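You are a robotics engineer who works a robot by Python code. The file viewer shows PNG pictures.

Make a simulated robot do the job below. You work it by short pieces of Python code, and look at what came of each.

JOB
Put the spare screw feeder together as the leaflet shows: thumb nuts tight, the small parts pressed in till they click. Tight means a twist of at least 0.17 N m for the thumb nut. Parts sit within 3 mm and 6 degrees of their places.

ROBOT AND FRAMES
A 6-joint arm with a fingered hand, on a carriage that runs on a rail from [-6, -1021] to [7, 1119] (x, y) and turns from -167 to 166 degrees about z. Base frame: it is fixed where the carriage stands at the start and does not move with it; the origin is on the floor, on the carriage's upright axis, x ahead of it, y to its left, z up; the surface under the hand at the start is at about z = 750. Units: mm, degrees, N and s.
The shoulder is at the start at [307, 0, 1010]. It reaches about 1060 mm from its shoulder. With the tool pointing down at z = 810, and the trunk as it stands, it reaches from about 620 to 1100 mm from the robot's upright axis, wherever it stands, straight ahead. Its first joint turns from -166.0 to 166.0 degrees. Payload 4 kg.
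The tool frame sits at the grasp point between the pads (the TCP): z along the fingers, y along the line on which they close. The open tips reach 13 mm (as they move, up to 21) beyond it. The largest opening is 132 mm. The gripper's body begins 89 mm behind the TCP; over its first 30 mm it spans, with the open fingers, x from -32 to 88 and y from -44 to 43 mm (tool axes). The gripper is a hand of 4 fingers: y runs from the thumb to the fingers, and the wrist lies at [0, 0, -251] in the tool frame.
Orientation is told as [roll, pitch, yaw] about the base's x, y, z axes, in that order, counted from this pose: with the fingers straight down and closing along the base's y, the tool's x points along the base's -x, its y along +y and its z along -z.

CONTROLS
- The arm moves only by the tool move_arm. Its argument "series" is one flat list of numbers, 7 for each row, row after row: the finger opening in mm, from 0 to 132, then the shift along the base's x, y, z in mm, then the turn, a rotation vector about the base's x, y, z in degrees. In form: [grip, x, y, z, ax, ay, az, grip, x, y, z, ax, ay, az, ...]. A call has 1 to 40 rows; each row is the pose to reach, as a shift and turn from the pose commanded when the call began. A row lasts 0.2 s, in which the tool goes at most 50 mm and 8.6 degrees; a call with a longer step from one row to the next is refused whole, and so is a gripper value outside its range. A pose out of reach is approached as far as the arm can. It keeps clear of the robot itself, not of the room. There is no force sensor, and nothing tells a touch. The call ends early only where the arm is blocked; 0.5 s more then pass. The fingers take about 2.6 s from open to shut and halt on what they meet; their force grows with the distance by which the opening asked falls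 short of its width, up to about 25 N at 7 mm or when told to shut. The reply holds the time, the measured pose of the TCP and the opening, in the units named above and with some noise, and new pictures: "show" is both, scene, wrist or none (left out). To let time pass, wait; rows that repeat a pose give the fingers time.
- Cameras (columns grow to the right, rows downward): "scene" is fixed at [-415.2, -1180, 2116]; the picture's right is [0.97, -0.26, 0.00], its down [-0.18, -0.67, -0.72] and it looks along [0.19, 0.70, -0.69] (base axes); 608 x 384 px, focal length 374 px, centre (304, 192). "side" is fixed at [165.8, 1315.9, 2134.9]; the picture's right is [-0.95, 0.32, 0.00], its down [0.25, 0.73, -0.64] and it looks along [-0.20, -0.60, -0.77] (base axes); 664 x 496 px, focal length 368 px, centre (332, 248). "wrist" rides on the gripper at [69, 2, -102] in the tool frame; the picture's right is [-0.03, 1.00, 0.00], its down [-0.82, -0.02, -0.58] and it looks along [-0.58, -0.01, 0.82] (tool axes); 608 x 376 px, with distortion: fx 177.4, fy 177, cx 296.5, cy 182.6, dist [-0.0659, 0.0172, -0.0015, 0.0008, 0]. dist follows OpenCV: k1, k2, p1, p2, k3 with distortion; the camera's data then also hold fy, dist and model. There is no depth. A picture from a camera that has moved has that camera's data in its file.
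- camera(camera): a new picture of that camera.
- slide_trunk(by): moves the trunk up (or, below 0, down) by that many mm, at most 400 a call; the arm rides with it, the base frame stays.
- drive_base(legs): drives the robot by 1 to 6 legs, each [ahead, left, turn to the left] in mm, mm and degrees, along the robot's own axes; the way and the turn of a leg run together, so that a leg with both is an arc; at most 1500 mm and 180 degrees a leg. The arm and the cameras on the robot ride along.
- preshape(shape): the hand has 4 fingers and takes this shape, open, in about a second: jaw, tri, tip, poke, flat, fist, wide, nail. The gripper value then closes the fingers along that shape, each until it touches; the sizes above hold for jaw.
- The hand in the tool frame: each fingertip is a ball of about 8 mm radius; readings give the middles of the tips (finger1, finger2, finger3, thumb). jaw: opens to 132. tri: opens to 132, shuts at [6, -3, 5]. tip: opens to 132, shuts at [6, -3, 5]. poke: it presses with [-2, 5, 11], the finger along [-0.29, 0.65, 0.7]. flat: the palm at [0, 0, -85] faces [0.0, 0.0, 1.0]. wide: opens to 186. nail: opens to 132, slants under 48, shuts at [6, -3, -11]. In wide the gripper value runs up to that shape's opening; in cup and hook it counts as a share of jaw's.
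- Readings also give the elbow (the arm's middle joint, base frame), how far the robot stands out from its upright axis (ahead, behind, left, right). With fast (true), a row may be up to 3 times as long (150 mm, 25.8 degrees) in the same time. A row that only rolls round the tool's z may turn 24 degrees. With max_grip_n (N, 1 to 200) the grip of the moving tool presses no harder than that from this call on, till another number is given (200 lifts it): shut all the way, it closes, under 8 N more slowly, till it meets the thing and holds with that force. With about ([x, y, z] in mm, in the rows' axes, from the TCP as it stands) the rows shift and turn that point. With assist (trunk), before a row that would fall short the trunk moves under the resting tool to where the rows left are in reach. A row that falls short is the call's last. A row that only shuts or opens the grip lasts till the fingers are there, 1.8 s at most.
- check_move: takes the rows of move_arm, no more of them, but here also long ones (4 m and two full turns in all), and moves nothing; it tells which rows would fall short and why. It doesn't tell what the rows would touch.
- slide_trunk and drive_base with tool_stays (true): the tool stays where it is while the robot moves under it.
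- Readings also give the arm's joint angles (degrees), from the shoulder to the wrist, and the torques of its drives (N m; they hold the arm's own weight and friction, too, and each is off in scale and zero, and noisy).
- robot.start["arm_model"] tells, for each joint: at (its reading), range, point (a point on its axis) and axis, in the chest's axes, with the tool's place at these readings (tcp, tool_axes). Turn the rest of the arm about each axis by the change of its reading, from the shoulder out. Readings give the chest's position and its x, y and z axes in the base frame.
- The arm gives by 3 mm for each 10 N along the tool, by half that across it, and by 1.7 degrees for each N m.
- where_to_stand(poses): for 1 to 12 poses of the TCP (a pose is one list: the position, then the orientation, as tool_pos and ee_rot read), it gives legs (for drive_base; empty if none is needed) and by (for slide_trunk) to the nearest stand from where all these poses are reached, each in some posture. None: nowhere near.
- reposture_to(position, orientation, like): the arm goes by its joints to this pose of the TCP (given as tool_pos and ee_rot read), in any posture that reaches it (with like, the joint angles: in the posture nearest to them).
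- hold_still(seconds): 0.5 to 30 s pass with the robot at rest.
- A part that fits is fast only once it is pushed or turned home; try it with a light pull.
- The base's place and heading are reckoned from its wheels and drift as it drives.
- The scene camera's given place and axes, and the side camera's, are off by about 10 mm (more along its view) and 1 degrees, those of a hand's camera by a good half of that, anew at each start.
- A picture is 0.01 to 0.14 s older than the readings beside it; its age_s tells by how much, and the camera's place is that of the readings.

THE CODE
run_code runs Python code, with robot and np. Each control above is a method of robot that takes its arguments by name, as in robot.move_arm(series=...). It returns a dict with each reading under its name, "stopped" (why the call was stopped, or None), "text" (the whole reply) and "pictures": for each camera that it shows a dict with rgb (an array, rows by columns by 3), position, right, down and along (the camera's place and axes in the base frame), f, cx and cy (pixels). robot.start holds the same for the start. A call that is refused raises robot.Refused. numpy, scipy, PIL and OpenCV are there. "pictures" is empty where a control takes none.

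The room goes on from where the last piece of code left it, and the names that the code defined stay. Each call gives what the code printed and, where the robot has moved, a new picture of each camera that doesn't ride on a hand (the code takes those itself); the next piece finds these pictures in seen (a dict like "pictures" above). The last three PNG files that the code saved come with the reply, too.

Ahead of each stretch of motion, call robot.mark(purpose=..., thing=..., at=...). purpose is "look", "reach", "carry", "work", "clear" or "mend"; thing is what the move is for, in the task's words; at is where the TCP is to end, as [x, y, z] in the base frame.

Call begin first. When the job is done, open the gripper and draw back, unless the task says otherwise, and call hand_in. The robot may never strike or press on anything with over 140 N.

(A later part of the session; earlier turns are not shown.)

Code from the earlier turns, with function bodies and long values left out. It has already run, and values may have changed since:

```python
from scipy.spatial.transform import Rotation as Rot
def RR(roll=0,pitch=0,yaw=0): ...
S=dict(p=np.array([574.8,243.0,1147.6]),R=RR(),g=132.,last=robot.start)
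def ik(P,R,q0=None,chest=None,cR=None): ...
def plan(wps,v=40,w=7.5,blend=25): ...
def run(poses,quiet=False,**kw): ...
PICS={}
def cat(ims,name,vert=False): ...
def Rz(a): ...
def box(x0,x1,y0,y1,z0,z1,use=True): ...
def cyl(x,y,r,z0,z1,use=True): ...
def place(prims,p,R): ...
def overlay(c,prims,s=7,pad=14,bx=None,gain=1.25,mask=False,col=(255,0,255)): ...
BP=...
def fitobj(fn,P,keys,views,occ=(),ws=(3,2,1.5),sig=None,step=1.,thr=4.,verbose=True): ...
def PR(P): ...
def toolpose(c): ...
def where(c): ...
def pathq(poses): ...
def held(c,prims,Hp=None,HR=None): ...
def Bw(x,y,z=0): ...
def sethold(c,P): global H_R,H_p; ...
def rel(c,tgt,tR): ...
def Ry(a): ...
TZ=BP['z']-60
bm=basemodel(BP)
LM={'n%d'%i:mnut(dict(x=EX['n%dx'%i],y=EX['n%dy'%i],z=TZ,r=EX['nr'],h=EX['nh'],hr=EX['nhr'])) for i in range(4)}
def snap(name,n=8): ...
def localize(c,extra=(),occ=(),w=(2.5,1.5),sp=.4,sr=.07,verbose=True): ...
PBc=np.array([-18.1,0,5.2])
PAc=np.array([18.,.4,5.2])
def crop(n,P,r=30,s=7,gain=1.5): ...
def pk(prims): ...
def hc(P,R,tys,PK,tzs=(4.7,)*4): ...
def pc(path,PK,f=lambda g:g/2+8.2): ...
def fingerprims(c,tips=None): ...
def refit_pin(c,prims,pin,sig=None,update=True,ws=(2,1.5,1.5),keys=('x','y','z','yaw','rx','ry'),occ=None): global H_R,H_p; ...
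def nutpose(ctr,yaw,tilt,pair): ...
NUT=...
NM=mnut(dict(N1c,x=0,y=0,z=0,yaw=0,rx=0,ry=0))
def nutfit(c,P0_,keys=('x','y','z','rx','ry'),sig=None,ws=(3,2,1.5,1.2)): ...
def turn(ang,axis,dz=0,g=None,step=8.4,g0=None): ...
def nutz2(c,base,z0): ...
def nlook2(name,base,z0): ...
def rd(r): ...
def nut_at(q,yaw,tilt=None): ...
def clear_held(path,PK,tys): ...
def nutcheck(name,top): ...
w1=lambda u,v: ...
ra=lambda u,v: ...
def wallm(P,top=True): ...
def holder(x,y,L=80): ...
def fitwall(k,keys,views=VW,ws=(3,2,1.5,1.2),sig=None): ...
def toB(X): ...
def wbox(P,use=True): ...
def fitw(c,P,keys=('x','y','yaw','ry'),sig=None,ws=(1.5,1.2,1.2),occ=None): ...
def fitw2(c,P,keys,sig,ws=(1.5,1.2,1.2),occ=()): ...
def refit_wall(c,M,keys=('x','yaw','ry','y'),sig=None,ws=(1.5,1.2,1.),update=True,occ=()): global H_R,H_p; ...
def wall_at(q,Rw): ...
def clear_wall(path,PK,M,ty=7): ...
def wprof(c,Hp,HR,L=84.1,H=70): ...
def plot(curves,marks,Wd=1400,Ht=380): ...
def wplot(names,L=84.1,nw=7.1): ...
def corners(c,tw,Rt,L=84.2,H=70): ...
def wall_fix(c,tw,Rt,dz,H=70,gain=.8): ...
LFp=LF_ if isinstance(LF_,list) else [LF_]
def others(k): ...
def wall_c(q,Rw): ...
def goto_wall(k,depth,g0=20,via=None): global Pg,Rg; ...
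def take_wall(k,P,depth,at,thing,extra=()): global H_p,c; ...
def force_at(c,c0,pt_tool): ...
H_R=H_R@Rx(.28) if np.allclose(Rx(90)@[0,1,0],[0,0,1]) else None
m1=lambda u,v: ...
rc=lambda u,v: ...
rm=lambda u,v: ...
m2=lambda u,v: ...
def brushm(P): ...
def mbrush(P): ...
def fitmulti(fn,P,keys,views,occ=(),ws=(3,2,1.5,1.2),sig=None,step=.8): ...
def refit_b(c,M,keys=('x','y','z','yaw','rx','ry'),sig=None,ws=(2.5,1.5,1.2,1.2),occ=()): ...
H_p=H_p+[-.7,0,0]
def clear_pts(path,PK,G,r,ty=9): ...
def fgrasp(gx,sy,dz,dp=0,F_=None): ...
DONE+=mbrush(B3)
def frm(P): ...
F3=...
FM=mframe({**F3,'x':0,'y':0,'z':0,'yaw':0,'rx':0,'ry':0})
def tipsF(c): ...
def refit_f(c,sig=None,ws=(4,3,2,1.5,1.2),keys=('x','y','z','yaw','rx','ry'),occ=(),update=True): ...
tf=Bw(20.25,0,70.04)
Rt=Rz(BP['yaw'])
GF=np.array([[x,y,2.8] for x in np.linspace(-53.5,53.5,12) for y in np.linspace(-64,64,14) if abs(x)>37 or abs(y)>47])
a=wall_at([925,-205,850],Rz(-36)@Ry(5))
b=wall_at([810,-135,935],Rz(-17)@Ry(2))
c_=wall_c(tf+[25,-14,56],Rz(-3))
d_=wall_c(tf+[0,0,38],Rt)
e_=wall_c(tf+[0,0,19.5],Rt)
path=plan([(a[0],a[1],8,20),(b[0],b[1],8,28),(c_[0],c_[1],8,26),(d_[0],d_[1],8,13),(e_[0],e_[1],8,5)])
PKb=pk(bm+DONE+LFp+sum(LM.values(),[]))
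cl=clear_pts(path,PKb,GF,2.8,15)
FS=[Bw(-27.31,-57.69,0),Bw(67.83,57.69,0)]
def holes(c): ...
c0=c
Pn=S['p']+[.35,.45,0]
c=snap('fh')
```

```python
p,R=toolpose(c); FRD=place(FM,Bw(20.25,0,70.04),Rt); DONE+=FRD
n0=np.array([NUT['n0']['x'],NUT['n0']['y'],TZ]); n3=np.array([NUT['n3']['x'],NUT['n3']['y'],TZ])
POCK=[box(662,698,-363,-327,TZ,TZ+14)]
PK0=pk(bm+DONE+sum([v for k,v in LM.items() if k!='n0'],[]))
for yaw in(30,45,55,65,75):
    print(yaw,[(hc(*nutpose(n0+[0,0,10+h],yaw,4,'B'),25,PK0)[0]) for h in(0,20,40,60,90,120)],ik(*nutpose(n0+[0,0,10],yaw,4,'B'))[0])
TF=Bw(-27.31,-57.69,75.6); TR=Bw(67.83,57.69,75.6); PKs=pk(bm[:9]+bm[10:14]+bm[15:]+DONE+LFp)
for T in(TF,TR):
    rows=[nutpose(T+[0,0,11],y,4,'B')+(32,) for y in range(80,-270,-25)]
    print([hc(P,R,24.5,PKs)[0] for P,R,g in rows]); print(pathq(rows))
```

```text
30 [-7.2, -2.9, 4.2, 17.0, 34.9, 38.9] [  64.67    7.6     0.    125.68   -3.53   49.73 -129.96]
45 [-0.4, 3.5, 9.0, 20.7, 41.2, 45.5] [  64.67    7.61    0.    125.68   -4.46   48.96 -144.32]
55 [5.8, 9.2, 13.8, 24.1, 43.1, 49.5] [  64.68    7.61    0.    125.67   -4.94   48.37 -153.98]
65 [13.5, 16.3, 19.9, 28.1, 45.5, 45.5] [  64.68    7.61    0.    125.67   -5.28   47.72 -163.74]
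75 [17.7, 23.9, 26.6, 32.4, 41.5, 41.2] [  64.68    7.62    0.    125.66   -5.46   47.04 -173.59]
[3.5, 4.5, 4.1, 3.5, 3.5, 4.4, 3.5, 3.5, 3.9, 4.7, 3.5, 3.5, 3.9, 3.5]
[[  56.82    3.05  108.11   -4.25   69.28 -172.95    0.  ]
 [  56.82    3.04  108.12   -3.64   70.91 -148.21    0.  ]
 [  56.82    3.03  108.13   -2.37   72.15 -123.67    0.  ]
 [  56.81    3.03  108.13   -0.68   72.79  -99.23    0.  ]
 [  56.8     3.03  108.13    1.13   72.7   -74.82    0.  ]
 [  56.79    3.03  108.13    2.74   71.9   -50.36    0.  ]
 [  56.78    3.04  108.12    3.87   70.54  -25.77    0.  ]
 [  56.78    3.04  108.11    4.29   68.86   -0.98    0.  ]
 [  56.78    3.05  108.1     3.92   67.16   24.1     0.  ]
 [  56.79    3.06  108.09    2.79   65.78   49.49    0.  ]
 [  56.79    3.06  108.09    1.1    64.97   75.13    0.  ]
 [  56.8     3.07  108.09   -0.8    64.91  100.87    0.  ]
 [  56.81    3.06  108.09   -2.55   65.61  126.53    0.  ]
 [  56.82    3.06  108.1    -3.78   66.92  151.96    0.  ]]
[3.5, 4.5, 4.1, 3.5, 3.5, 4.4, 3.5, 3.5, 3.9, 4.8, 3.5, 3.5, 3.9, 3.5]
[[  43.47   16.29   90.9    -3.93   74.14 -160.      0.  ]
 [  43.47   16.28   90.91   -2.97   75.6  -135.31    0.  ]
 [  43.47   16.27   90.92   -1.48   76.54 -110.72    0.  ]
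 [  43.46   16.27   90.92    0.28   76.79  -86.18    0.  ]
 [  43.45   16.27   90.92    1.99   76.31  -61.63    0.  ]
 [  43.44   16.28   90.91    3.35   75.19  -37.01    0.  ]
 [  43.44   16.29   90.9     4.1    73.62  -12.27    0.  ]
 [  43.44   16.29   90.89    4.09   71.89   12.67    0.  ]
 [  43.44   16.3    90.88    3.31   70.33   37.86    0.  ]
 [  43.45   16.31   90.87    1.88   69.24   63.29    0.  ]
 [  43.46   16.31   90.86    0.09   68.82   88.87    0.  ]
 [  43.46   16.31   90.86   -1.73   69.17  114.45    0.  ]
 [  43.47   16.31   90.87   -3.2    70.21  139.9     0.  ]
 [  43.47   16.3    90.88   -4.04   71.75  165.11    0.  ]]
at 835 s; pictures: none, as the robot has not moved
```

```python
PAIR='B'; TILT=4
Pg,Rg=nutpose(n0+[0,0,10.3],64,TILT,'B'); Ph=Pg+[0,-1.2,26]
p0=S['p'].copy(); R0_=S['R']
sv=dict(S); S['g']=32
path1=[(p0,R0_,32)]+plan([(p0+[0,0,12],R0_,32,6),(p0+[0,-3,40],R0_,33,16)])
S['p'],S['R'],S['g']=path1[-1]
path2=plan([([615,-160,925],RR(0,2,38),35,30),([574,-176,870],RR(0,4,62),36,30),(Ph+[0,0,20],Rg,36,25),(Ph,Rg,36,10)])
S.update(sv)
PKall=pk(bm+DONE+sum(LM.values(),[]))
cl=[hc(P,R,g/2+8.2,PKall)[0] for P,R,g in path1+path2]; print(cl); print(pathq(path1+path2)[::4]); assert min(cl)>1.5
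robot.mark(purpose='clear',thing='top frame',at=[float(x) for x in path1[-1][0]])
run(path1,quiet=True)
robot.mark(purpose='reach',thing='thumb nut',at=[float(x) for x in Pg])
r=run(path2)
LMr=LM.pop('ris')
c=snap('t1'); localize(c,occ=fingerprims(c)); where(c)
P=fitobj(lambda P:place(NM,*PR(P)),dict(x=n0[0],y=n0[1],z=TZ,yaw=0,rx=0,ry=0),['x','y'],[c],occ=fingerprims(c),ws=(2,1.5,1.2),step=.5)
overlay(c,place(NM,*PR(P))+bm+DONE+fingerprims(c),s=2.2,bx=(0,0,608,376)).save('a.png')
```

```text
[4.3, 4.4, 6.4, 16.1, 29.7, 23.8, 18.2, 22.6, 21.8, 24.9, 23.8, 29.7, 46.0, 50.5, 33.9, 22.3, 19.1, 17.5]
[[  57.15    8.63  103.76    1.77   65.19  -95.89    0.  ]
 [  57.51    7.42   99.06    1.72   71.1   -96.07    0.  ]
 [  62.25    4.66  102.6    -0.52   73.43 -128.91    0.  ]
 [  65.23    1.33  113.85   -3.82   66.01 -159.33    0.  ]
 [  64.85    4.68  122.79   -4.83   53.55 -163.58    0.  ]]
t 840.1 pos [573.0, -170.4, 792.7] rot [0.1, 4.1, 64.0] grip 36.9 | cmd [ 572.31 -170.5   792.62] [ 0.  4. 64.] | q [64.6, 5.5, 0.0, 123.7, -5.0, 51.9, -163.1] stopped: None
loc e [-0.39 -0.16 -0.4  -0.05  0.02 -0.03] n 509 med 0.19
tool [ 572.14 -170.6   791.47] [ 0.07  4.14 63.99] err [-0.17 -0.09 -1.16] [-0.1   0.12 -0.01]
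x=580.14(0.08) y=-152.73(0.09) | n 100 med 0.03
at 840 s; pictures: scene, side, a.png
```

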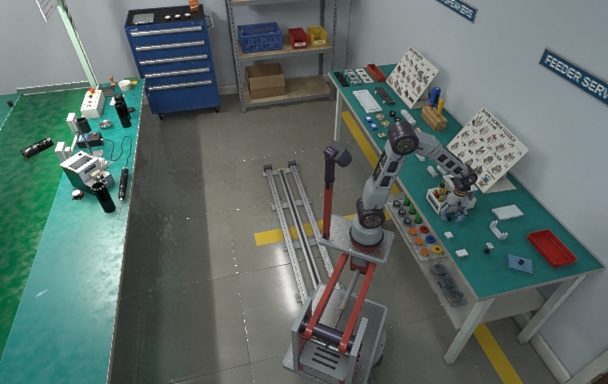

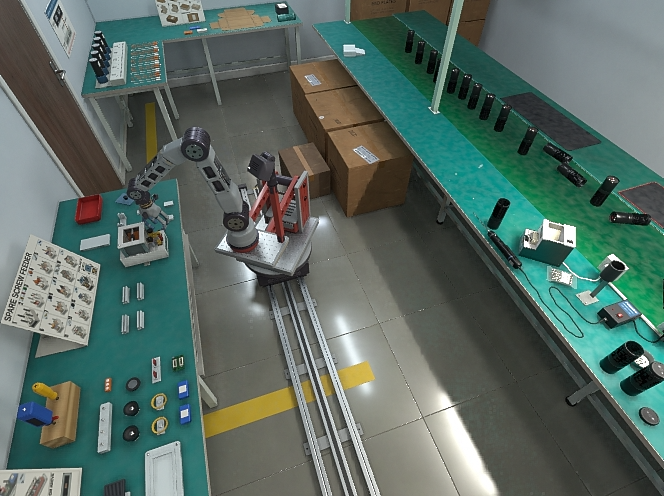

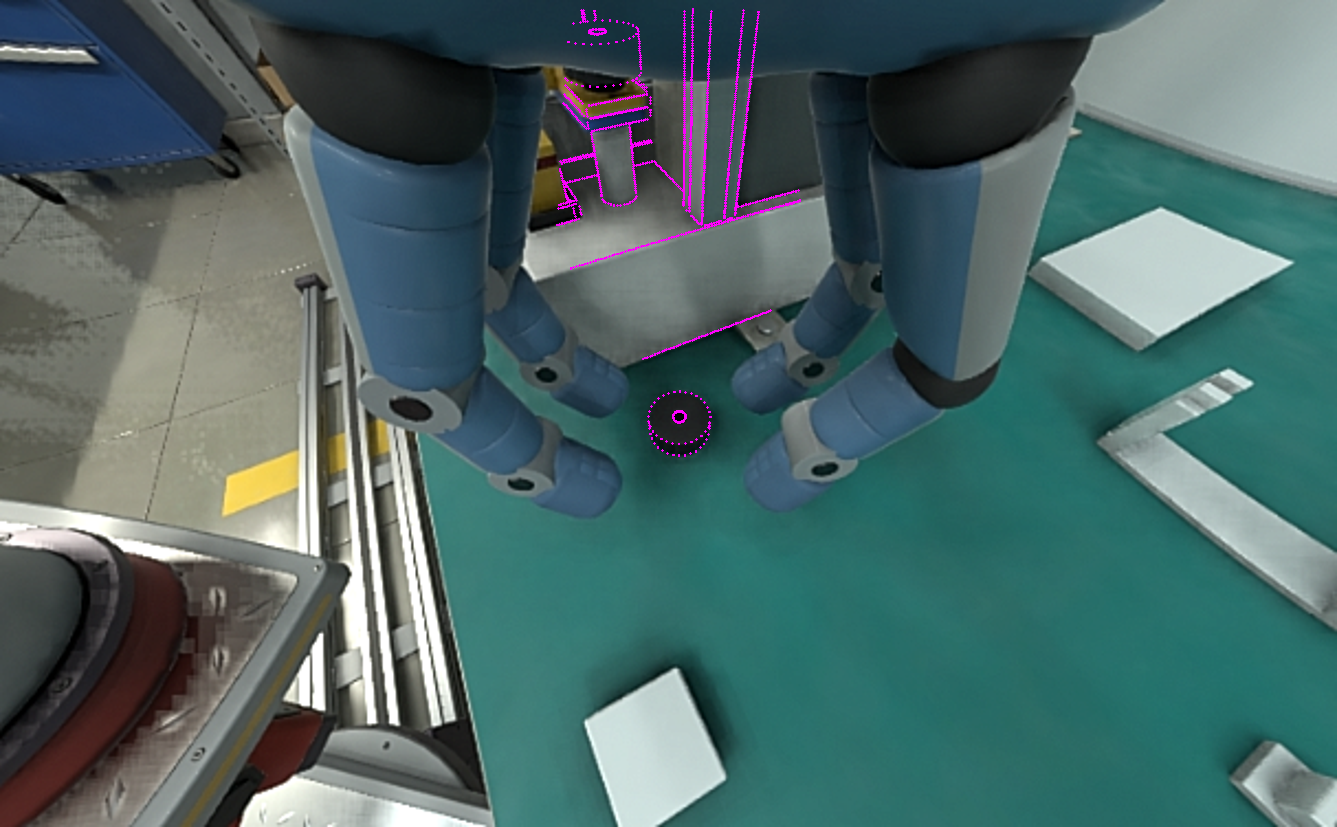

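```python
import inspect
print(PAc,PBc,n0,P,TF,TR,list(LM))
p,R=where(c)
from PIL import Image
Image.fromarray(c['rgb'].astype(np.uint8)).resize((1216,752),Image.LANCZOS).save('/tmp/a.png')
```

```text
[18.   0.4  5.2] [-18.1   0.    5.2] [ 580.07 -153.4   749.87] {'x': 580.1353425661732, 'y': -152.7251652738467, 'z': 749.8724794201469, 'yaw': 0, 'rx': 0, 'ry': 0} [ 618.47 -101.98  885.47] [714.2   12.91 885.47] ['n0', 'n3', 'w1', 'w2', 'U']
tool [ 572.14 -170.6   791.47] [ 0.07  4.14 63.99] err [-0.17 -0.09 -1.16] [-0.1   0.12 -0.01]
at 840 s; pictures: a.png
```

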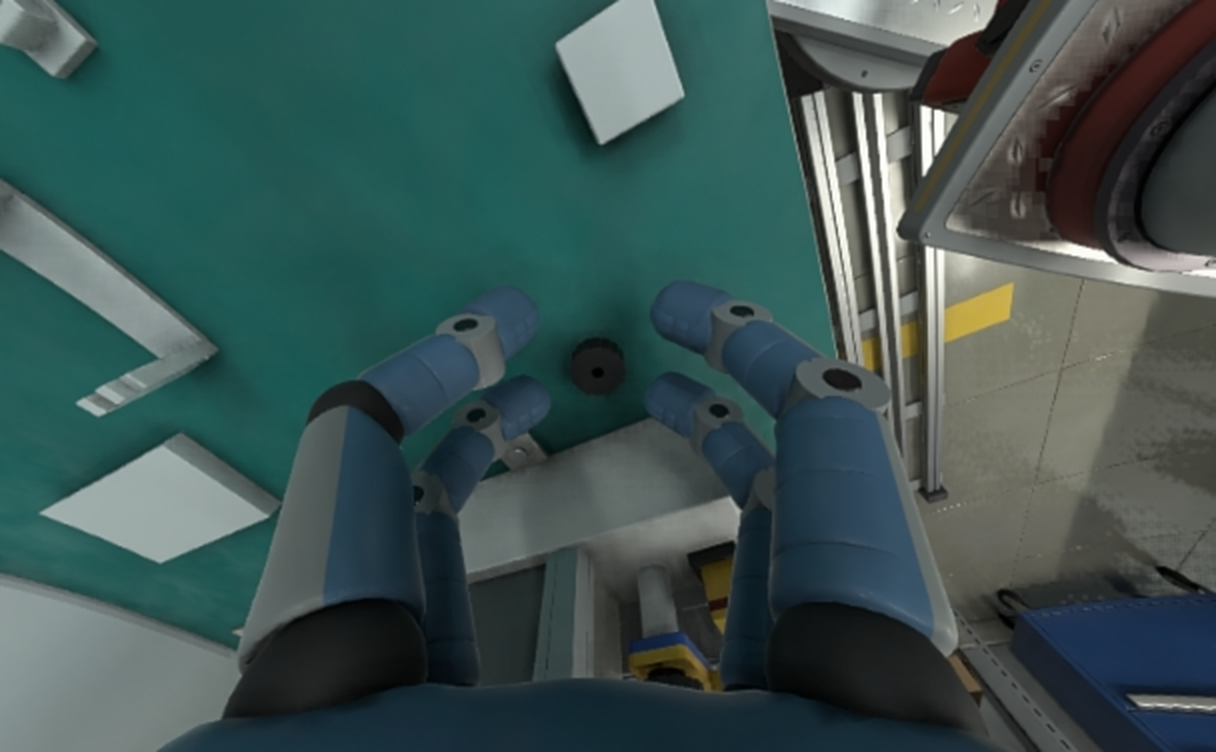

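```python
n0=np.array([P['x'],P['y'],TZ]); err=np.array([-0.17,-0.09,-1.16])
Pg,Rg=nutpose(n0+[0,0,10.2],64,4,'B'); Pg=Pg-err
path=plan([(Pg+[0,0,8],Rg,36,6),(Pg,Rg,36,4)])
PK=pk(bm+DONE+LM['w1']+LM['w2']+LM['U'])
print(Pg,len(path),pc(path,PK))
robot.mark(purpose='reach',thing='thumb nut',at=[float(x) for x in Pg])
r=run(path,quiet=True); rd(r)
LMn0=LM.pop('n0')
c=snap('t2'); localize(c,occ=fingerprims(c)+LMn0); p,R=where(c)
Pn,pr_,bt,R_=nutfit(c,dict(x=n0[0],y=n0[1],z=TZ+12.7,rx=0,ry=0,yaw=0),keys=('x','y'))
print('pinch-nut',p+R@PBc-bt, 'tool frame',R.T@(p+R@PBc-bt))
cat([crop(c,n0+[0,0,10],45,7),overlay(c,pr_,s=10)],'a.png')
```

```text
[ 572.55 -168.54  767.68] 5 (12.0, 0, [-18.0, 47.0, -45.0])
841.5 [0.8, -11.56, 0.39, -6.93, -0.12, 0.05, -0.1] [ 0.1  0.8 -0.5] [0.0, 4.0, 63.9] [17.8, 25.7, 4.2] [18.1, -25.4, 4.8]
loc e [-0.19 -0.72 -0.19 -0.02  0.05 -0.03] n 337 med 0.23
tool [ 572.74 -168.4   766.47] [ 0.03  4.07 63.93] err [ 0.19  0.14 -1.22] [-0.05  0.06 -0.08]
x=580.22(0.08) y=-152.56(0.08) | n 98 med 0.03
pinch-nut [ 0.29  0.04 10.12] tool frame [  0.55  -0.24 -10.11]
 (263, 131, 353, 221)
at 842 s; pictures: scene, side, a.png
```

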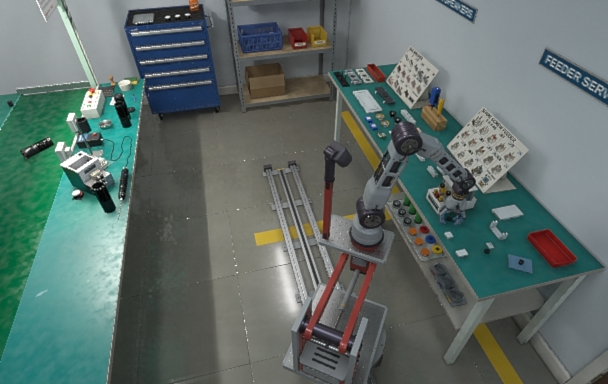

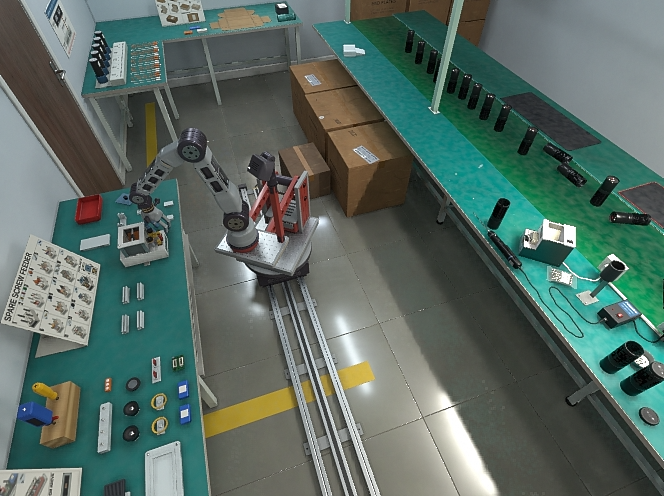

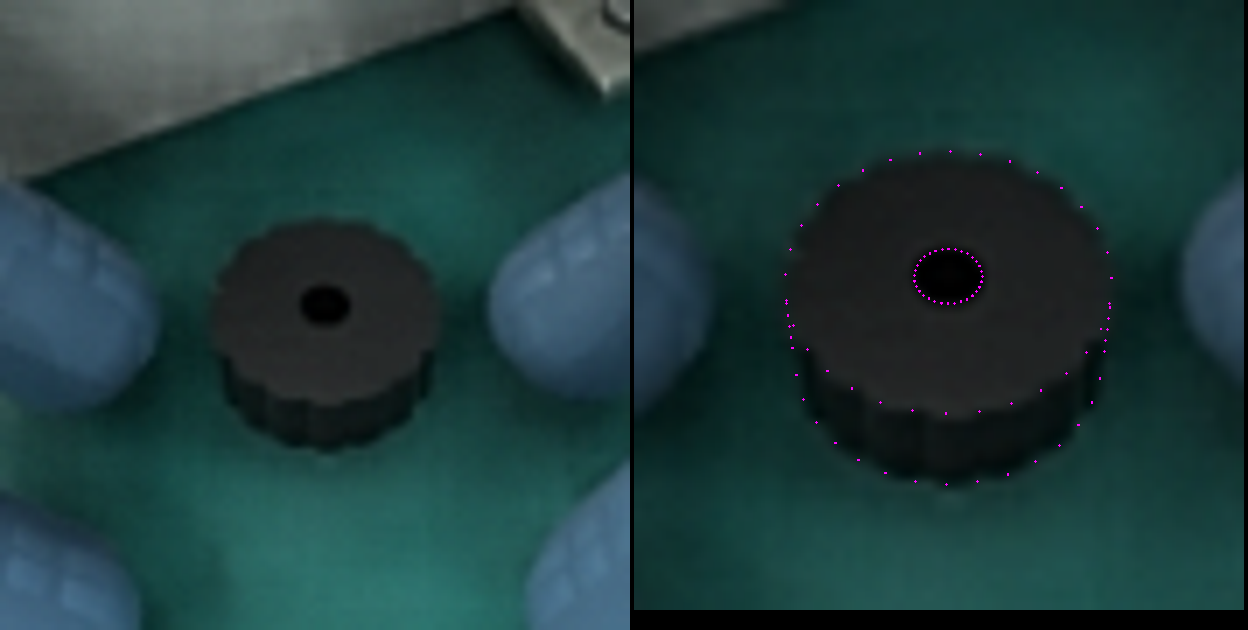

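```python
r=run([(S['p'],S['R'],15)]*2,quiet=True,max_grip_n=10); rd(r); print(r['grip_width'],r['fingertips'])
c=snap('t3'); localize(c,occ=fingerprims(c)+LMn0); p,R=where(c)
Pn,pr_,bt,R_=nutfit(c,dict(x=bt[0],y=bt[1],z=TZ+12.7,rx=0,ry=0,yaw=0),sig=dict(x=2,y=2,z=.3,rx=5,ry=5))
print('pinch-nut',p+R@PBc-bt)
cat([crop(c,n0+[0,0,10],45,7),overlay(c,pr_,s=10)],'a.png')
```

```text
843.5 [0.73, -11.57, 0.45, -7.19, -0.1, 0.12, -0.09] [ 0.1  0.8 -0.4] [0.0, 4.0, 63.9] [18.2, 4.7, 1.8] [18.4, -8.7, 2.3]
17.2 [[18.2, 4.7, 1.8], [-18.1, 17.0, 4.6], [-17.8, -17.4, 4.9], [18.4, -8.7, 2.3]]
loc e [-0.21 -0.81 -0.16 -0.02  0.06 -0.02] n 326 med 0.23
tool [ 572.71 -168.49  766.61] [ 0.03  4.06 63.94] err [ 0.16  0.05 -1.08] [-0.05  0.05 -0.07]
x=580.60(0.15) y=-152.23(0.23) z=762.61(0.30) rx=1.41(2.45) ry=-1.05(3.06) | n 60 med 0.06
pinch-nut [-0.35 -0.68 10.22]
 (263, 131, 353, 221)
at 843 s; pictures: scene, side, a.png
```

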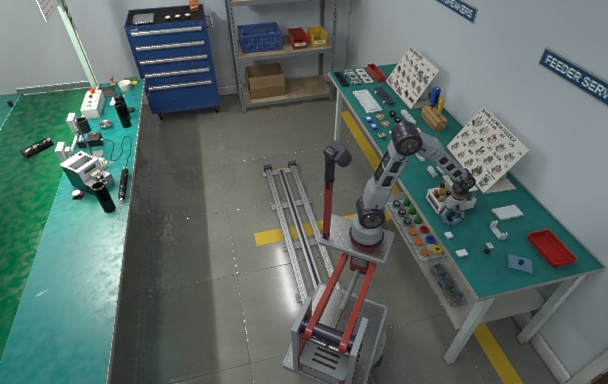

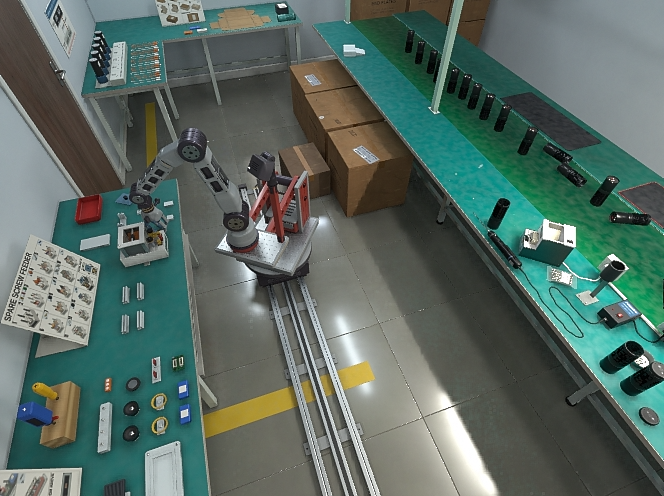

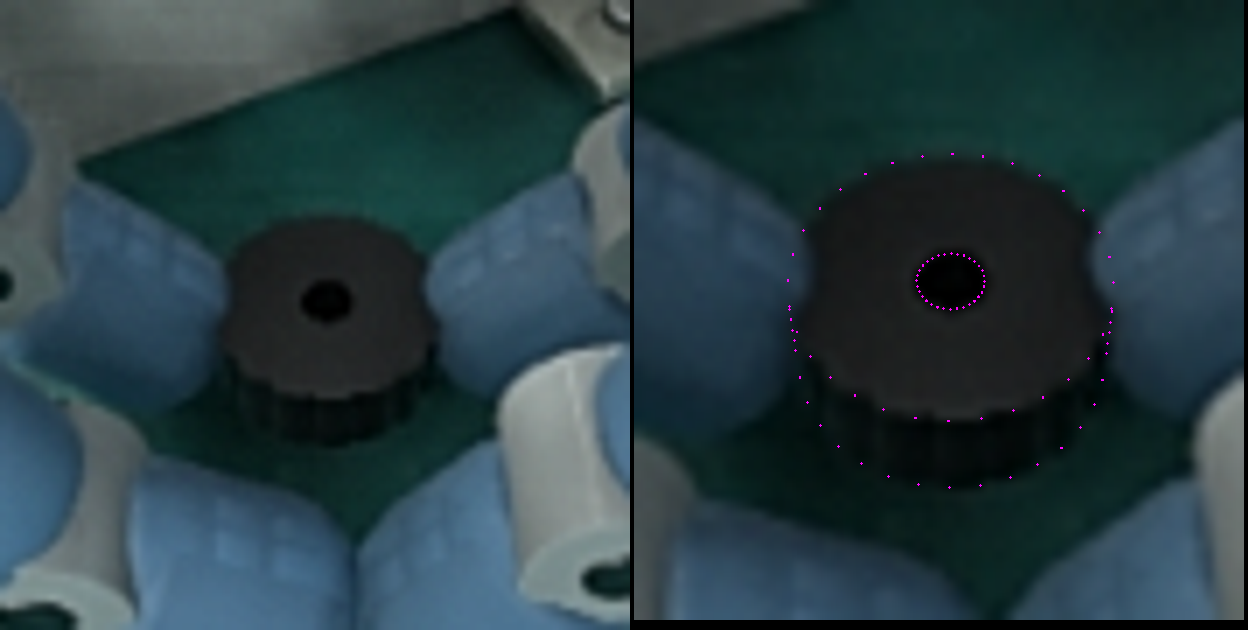

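```python
Pn,pr_,bt,R_=nutfit(c,dict(x=bt[0],y=bt[1],z=TZ+12.7,rx=0,ry=0,yaw=0),keys=('x','y'),sig=dict(x=2,y=2))
sethold(c,dict(x=bt[0],y=bt[1],z=TZ,rx=0,ry=0,yaw=0))
print([ (k,[t[1] for t in v['tips']]) for k,v in PICS.items() if 'tips' in v and isinstance(k,str) and k[0] in 'nk' ][:12])
PK=pk(bm+DONE+LM['w1']+LM['w2']+LM['U'])
tys=[4.7,17.2,17.4,8.7]
err0=np.array([0.2,0.3,-1.1])
q1=nut_at(bt+[0,0,16],64); q2=nut_at(np.r_[bt[0],bt[1]-2,TF[2]+6],65); q3=nut_at(TF+[-14,-18,28],66); q4=nut_at(TF+[0,0,22],66)
path=plan([(q1[0]-err0,q1[1],15,8),(q2[0]-err0,q2[1],15,35),(q3[0]-err0,q3[1],15,25),(q4[0]-err0,q4[1],15,10)])
print(len(path)); 
for a,b in zip(path,clear_held(path,PK,tys)): print(np.round(a[0]),b)
print(pathq(path)[[0,-1]])
# turning clearance at the stud
for yaw in range(66,-270,-30):
    Pp,Rp=nutpose(TF+[0,0,10.5],yaw,4,'B'); print(yaw,hc(Pp,Rp,[24.2]*4,PK),hc(Pp,Rp,tys,PK))
```

```text
x=580.61(0.11) y=-152.21(0.11) | n 57 med 0.08
hold [-19.23   0.05  15.41] [-3.64 -1.81 63.99]
[('n1a', [25.1, 26.4, -26.1, -26.0]), ('n1b', [24.9, 26.4, -26.1, -26.0]), ('n1c', [20.4, 13.4, -14.7, -19.0]), ('n1d', [18.7, 5.2, -6.9, -16.6]), ('n1e', [18.7, 5.2, -6.9, -16.6]), ('n1f', [18.7, 5.2, -6.9, -16.6]), ('n1g', [19.5, 3.4, -6.3, -16.1]), ('n1h', [18.9, 3.4, -6.3, -16.9]), ('n1i', [18.9, 3.4, -7.5, -16.9]), ('n1j', [18.9, 3.4, -7.5, -16.9]), ('n1k', [18.1, 3.4, -6.3, -16.9]), ('n1l', [18.9, 3.4, -6.3, -16.9])]
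10
[ 573. -169.  776.] (14.0, 31.9)
[ 573. -169.  783.] (15.8, 32.0)
[ 573. -169.  817.] (25.8, 32.5)
[ 573. -170.  851.] (44.6, 43.5)
[ 573. -171.  886.] (44.8, 40.3)
[ 577. -165.  913.] (43.4, 36.1)
[ 589. -148.  924.] (33.7, 26.7)
[ 599. -134.  930.] (27.6, 21.5)
[ 605. -126.  928.] (22.8, 17.2)
[ 611. -119.  925.] (20.1, 13.1)
[[  64.58    6.8   124.99   -5.13   49.28 -162.85    0.  ]
 [  56.92    2.29  105.5    -3.93   73.57 -159.41    0.  ]]
66 (3.0, 65, [-18.0, -24.0, 5.0]) (3.0, 65, [-18.0, -17.0, 5.0])
36 (4.4, 62, [-18.0, 24.0, 5.0]) (3.1, 62, [-18.0, 17.0, 5.0])
6 (3.0, 62, [-18.0, 24.0, 5.0]) (3.0, 62, [-18.0, 17.0, 5.0])
-24 (3.0, 62, [-18.0, 24.0, 5.0]) (3.0, 62, [-18.0, 17.0, 5.0])
-54 (3.2, 65, [-18.0, 24.0, 5.0]) (3.0, 65, [-18.0, 17.0, 5.0])
-84 (3.0, 65, [-18.0, 24.0, 5.0]) (3.0, 65, [-18.0, 17.0, 5.0])
-114 (3.0, 65, [-18.0, 24.0, 5.0]) (3.0, 65, [-18.0, 17.0, 5.0])
-144 (4.3, 62, [-18.0, -24.0, 5.0]) (3.1, 62, [-18.0, -17.0, 5.0])
-174 (3.0, 62, [-18.0, -24.0, 5.0]) (3.0, 62, [-18.0, -17.0, 5.0])
-204 (3.0, 62, [-18.0, -24.0, 5.0]) (3.0, 62, [-18.0, -17.0, 5.0])
-234 (3.1, 65, [-18.0, -24.0, 5.0]) (3.0, 65, [-18.0, -17.0, 5.0])
-264 (3.0, 65, [-18.0, -24.0, 5.0]) (3.0, 65, [-18.0, -17.0, 5.0])
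at 843 s; pictures: none, as the robot has not moved
```

```python
robot.mark(purpose='carry',thing='thumb nut',at=[float(x) for x in nut_at(TF+[0,0,4],66)[0]])
r=run(path,quiet=True); rd(r)
c,d=nutcheck('t4',TF+[0,0,10]); p,R=where(c)
cat([crop(c,TF+[0,0,18],55,6),overlay(c,held(c,NM)+[cyl(TF[0],TF[1],2,TF[2],TF[2]+10)],s=8)],'a.png')
```

```text
846.0 [1.05, -11.44, 0.29, -8.45, -0.03, 0.05, -0.14] [1.1 0.3 1. ] [-0.3, 4.4, 66.1] [17.8, 16.4, 5.0] [18.4, -15.2, 4.5]
part rel target [ 0.81 -0.31 13.28] rot [-0.42 -0.16  2.24]
x=-0.54(0.22) y=-0.53(0.40) z=-0.26(0.64) rx=1.91(1.29) ry=-1.11(1.80) | n 71 med 0.05
[ 0.09  0.27 -0.11  0.02  0.02  0.02] [1.05, -11.44, 0.29, -8.45, -0.03, 0.05, -0.14] [16.4, 18.3, -18.1, -15.2]
tool [ 611.97 -118.74  925.58] [-0.3   4.37 66.16] err [1.03 0.1  0.3 ] [-0.46 -0.12  0.18]
 (253, 131, 363, 241)
at 846 s; pictures: scene, side, a.png
```

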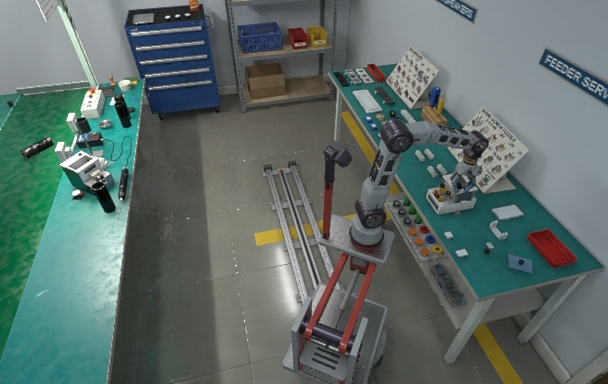

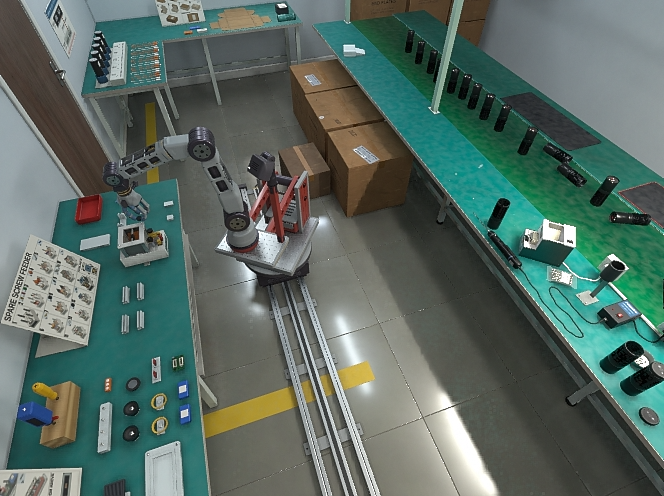

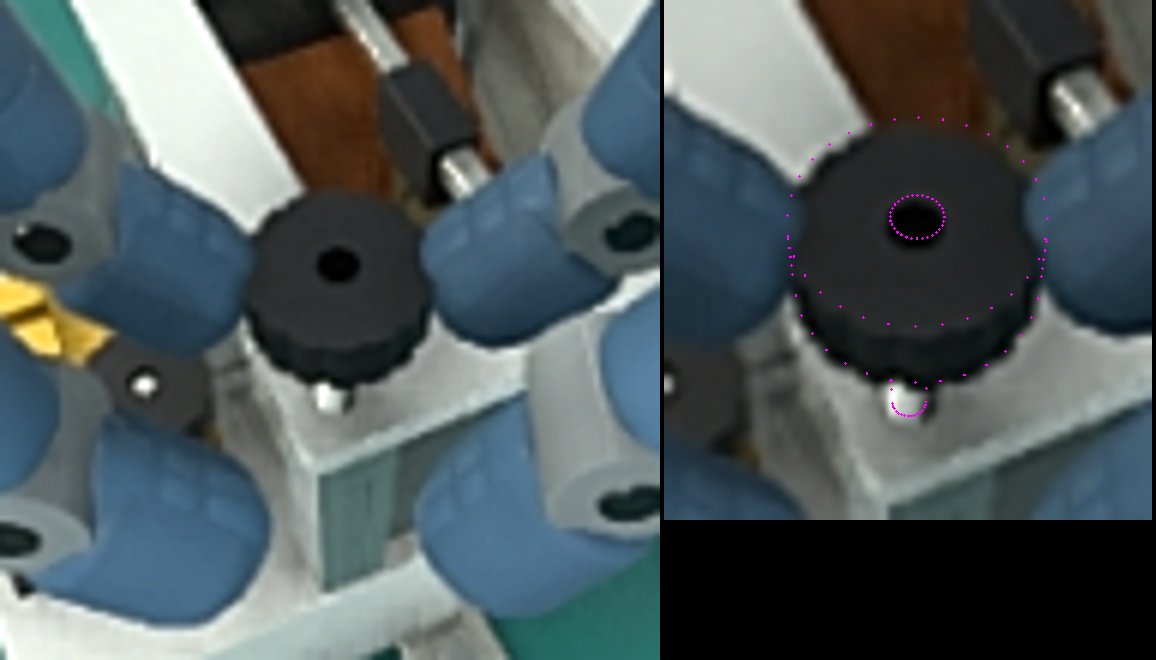

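```python
Hp0,HR0=H_p.copy(),H_R.copy()
Pq=refit_pin(c,NM,PBc,sig=dict(x=.6,y=.6,z=.25,rx=3,ry=3),keys=('x','y','z','rx','ry'),update=True)
print(H_p); d,a=rel(c,TF+[0,0,10],np.eye(3))
def fn(P): return [cyl(P['x'],P['y'],2.0,TF[2],TF[2]+10)]
Ps=fitobj(fn,dict(x=TF[0],y=TF[1]),['x','y'],[c],occ=held(c,NM)+fingerprims(c),ws=(2,1.5),sig=dict(x=.7,y=.7),step=.3); print(Ps['x']-TF[0],Ps['y']-TF[1])
cat([overlay(c,held(c,NM)+[cyl(TF[0],TF[1],2,TF[2],TF[2]+10)],s=10),overlay(c,DONE,s=4,bx=(230,130,400,290),mask=True)],'a.png')
```

```text
x=-0.57(0.15) y=-0.62(0.23) z=-0.14(0.36) rx=1.55(1.23) ry=-1.35(1.83) | n 73 med 0.05
[-18.79   0.19  15.56]
part rel target [ 0.5  -0.66 13.16] rot [ 1.16 -1.48  2.27]
x=617.77(0.10) y=-101.89(0.13) | n 22 med 0.04
-0.7031266392432372 0.08694893081411692
at 846 s; pictures: a.png
```

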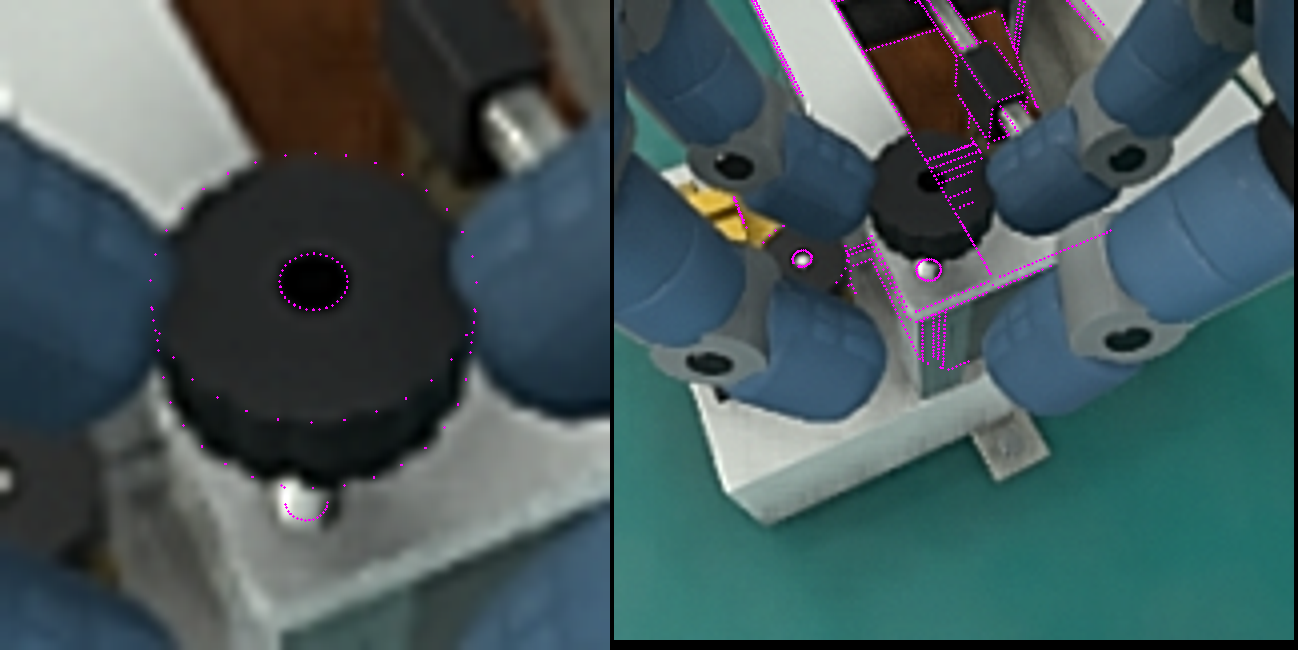

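```python
Rl=S['R']
path=plan([(S['p']+[-0.5,0.66,-7],Rl,15,4),(S['p']+[-0.5,0.66,-10.5],Rl,15,2)])
r=run(path,quiet=True); rd(r)
c,d=nutcheck('t5',TF+[0,0,10]); p,R=where(c)
cat([crop(c,TF+[0,0,15],55,6),overlay(c,held(c,NM)+[cyl(TF[0],TF[1],2.5,TF[2],TF[2]+10)],s=8)],'a.png')
```

```text
847.3 [0.74, -11.18, 0.35, -8.75, -0.14, 0.13, -0.1] [-0.  -0.  -1.1] [-0.3, 4.3, 66.2] [17.8, 16.4, 5.0] [18.4, -15.2, 4.5]
part rel target [-0.31  0.24  1.58] rot [ 1.24 -1.57  2.24]
x=-0.10(0.14) y=0.16(0.18) z=-0.01(0.27) rx=-0.34(1.39) ry=-1.36(2.32) | n 70 med 0.06
[ 0.67 -0.05  0.41  0.   -0.05 -0.02] [0.74, -11.18, 0.35, -8.75, -0.14, 0.13, -0.1] [16.4, 17.0, -16.4, -15.2]
tool [ 611.13 -117.86  913.96] [-0.35  4.26 66.13] err [ 0.69  0.32 -0.82] [-0.38 -0.21  0.15]
 (254, 126, 364, 236)
at 847 s; pictures: scene, side, a.png
```

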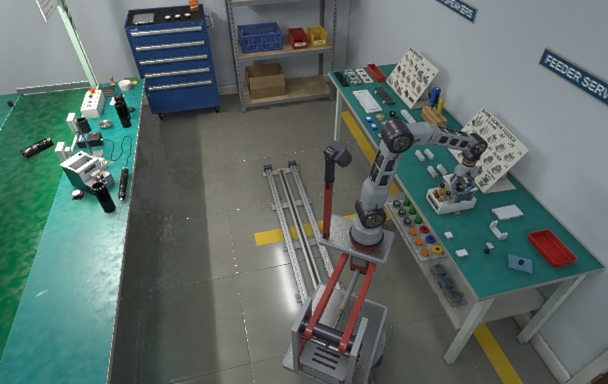

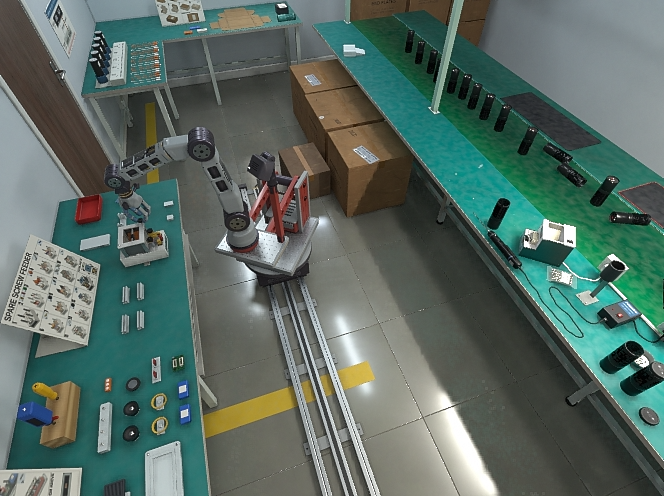

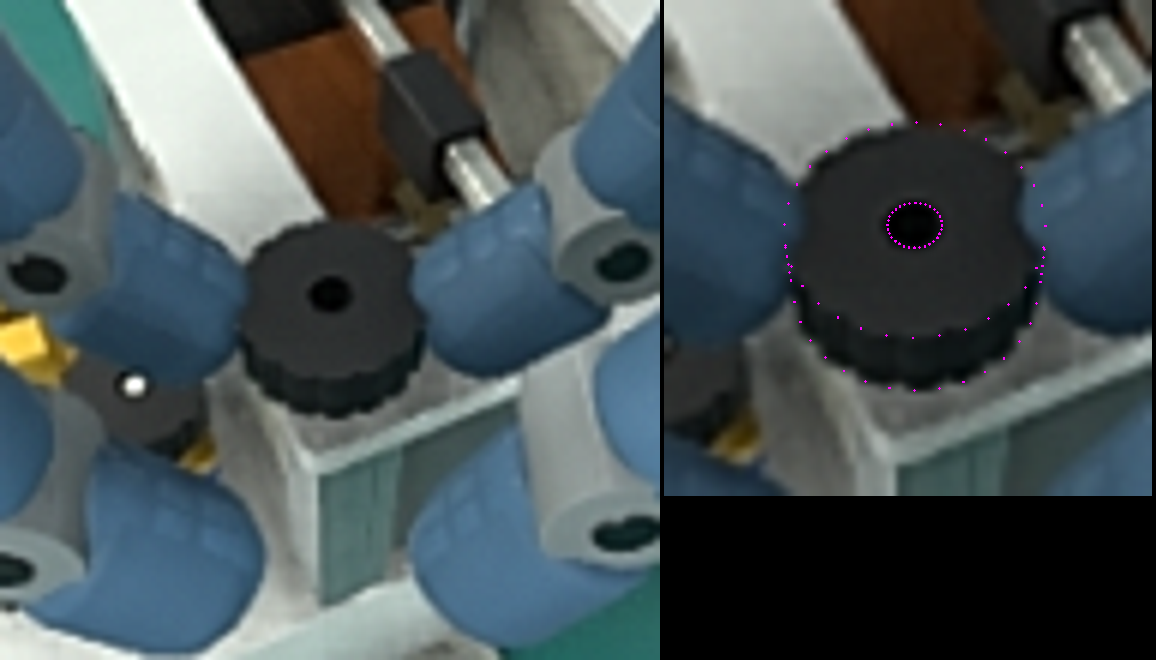

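```python
path=plan([(S['p']+[0.25,-0.3,-1.2],Rl,15,1.2),(S['p']+[0.25,-0.3,-5.5],Rl,15,1.1)])
r=run(path,quiet=True); rd(r)
c,d=nutcheck('t6',TF); p,R=where(c)
cat([crop(c,TF+[0,0,15],55,6),overlay(c,held(c,NM)+[cyl(TF[0],TF[1],2.5,TF[2],TF[2]+10)],s=8)],'a.png')
```

```text
848.7 [0.69, -10.49, 0.41, -8.34, -0.14, 0.12, -0.09] [ 0.5  0.3 -1.7] [-0.3, 4.3, 66.2] [17.8, 16.4, 5.0] [18.4, -15.2, 4.5]
part rel target [-0.33  0.25  5.96] rot [ 1.26 -1.5   2.25]
x=0.10(0.15) y=0.04(0.19) z=0.05(0.27) rx=-0.61(1.35) ry=-0.23(2.16) | n 71 med 0.04
[ 0.04  0.19  0.21  0.   -0.   -0.02] [0.69, -10.49, 0.41, -8.34, -0.14, 0.12, -0.09] [16.4, 17.0, -16.4, -15.2]
tool [ 611.13 -117.85  908.35] [-0.27  4.27 66.14] err [ 0.44  0.63 -0.94] [-0.36 -0.14  0.16]
 (254, 122, 364, 232)
at 849 s; pictures: scene, side, a.png
```

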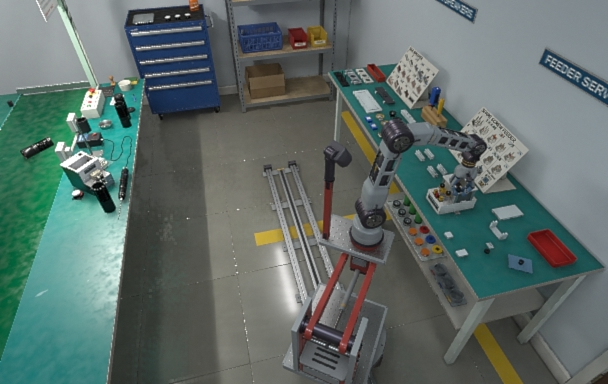

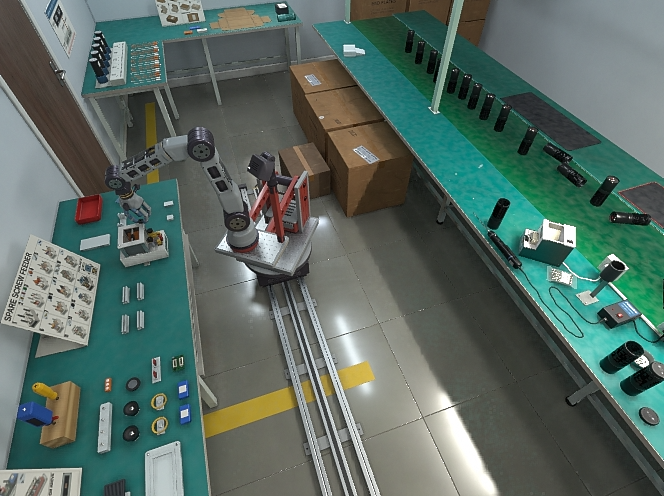

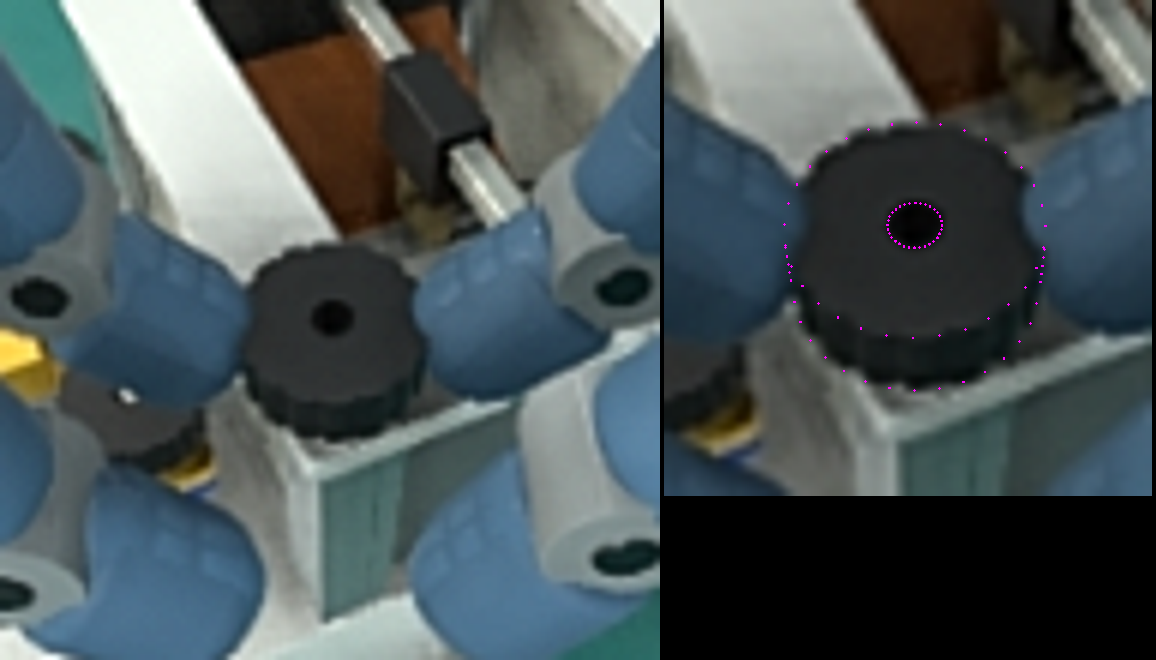

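```python
c_free=c
path=plan([(S['p']+[0.1,-0.1,-3.2],Rl,15,1.1)])
r=run(path,quiet=True); rd(r)
c,d=nutcheck('t7',TF); p,R=where(c); print(nutz2(c,TF,3.5)[0])
cat([crop(c,TF+[0,0,15],55,6),overlay(c,held(c,NM)+[cyl(TF[0],TF[1],2.5,TF[2],TF[2]+10)],s=8)],'a.png')
```

```text
849.8 [0.58, -9.96, 0.33, -7.68, 0.04, 0.22, -0.13] [1.  2.  0.1] [-0.3, 4.3, 66.2] [17.8, 16.4, 5.0] [18.4, -15.2, 4.5]
part rel target [0.41 0.8  3.48] rot [ 1.24 -1.52  2.24]
x=0.21(0.13) y=0.33(0.20) z=0.08(0.30) rx=-1.03(1.23) ry=0.45(1.77) | n 70 med 0.03
[ 0.01 -0.11 -0.19 -0.01  0.02 -0.04] [0.58, -9.96, 0.33, -7.68, 0.04, 0.22, -0.13] [16.4, 17.6, -16.4, -15.2]
tool [ 611.87 -117.3   905.88] [-0.3   4.28 66.13] err [ 1.07  1.28 -0.21] [-0.38 -0.16  0.15]
x=618.45(0.13) y=-101.81(0.33) z=902.85(0.48) | n 74 med 0.04
[-0.02  0.17  4.67]
 (254, 121, 364, 231)
at 850 s; pictures: scene, side, a.png
```

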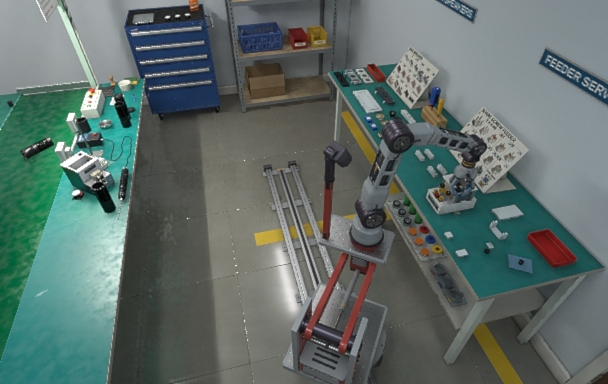

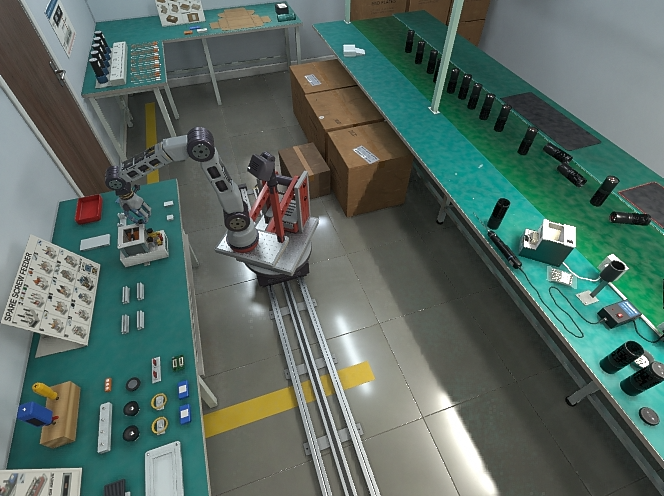

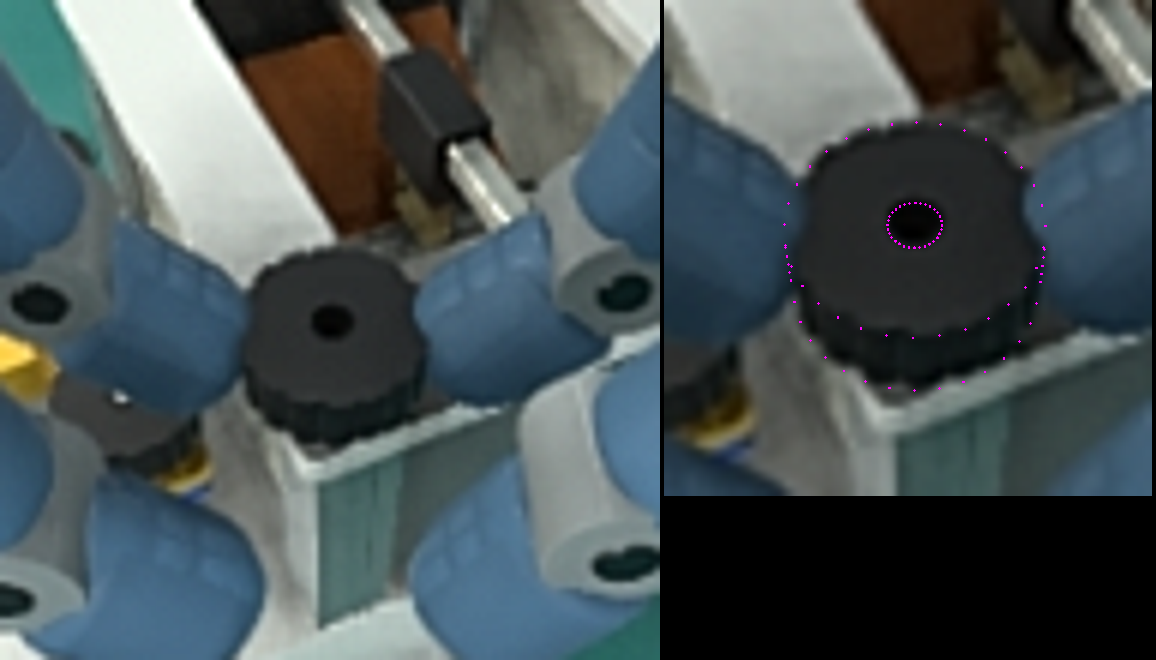

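```python
ax=S['p']+S['R']@H_p; print(ax-TF)
ax=TF+np.r_[-0.55,-0.45,0]
rows=turn(-328,ax,-0.9,15); print(len(rows),pathq(rows)[[0,-1]])
robot.mark(purpose='work',thing='thumb nut',at=[float(x) for x in rows[-1][0]])
r=run(rows,quiet=True,max_grip_n=14); rd(r)
c,b_,pr_=nlook2('t8',TF,3.2); where(c)
cat([crop(c,TF+[0,0,15],55,6),overlay(c,pr_,s=8)],'a.png')
```

```text
[-0.66 -0.39  3.78]
40 [[  56.89    2.87  107.82   -3.74   71.2  -151.07    0.  ]
 [  56.88    2.91  107.91   -4.2    68.36  168.99    0.  ]]
858.3 [-0.8, -10.06, 0.52, -7.84, 0.5, -0.1, -0.11] [ 0.6  0.8 -0.5] [-0.2, 3.9, 97.6] [17.8, 16.4, 5.0] [18.4, -15.2, 4.5]
x=618.26(0.06) y=-101.98(0.14) z=902.23(0.21) | n 71 med 0.09
t8 t 858.3 nut [-0.21 -0.    4.06] pinch [ 0.71  0.8  12.76] yaw 97.7 tq [0.5, -0.1, -0.11] [16.4, 17.6, -15.7, -15.2]
tool [ 621.54 -118.72  904.67] [-0.25  3.94 97.73] err [ 1.1   1.18 -0.52] [ 0.09 -0.24 -0.25]
 (253, 120, 363, 230)
at 858 s; pictures: scene, side, a.png
```

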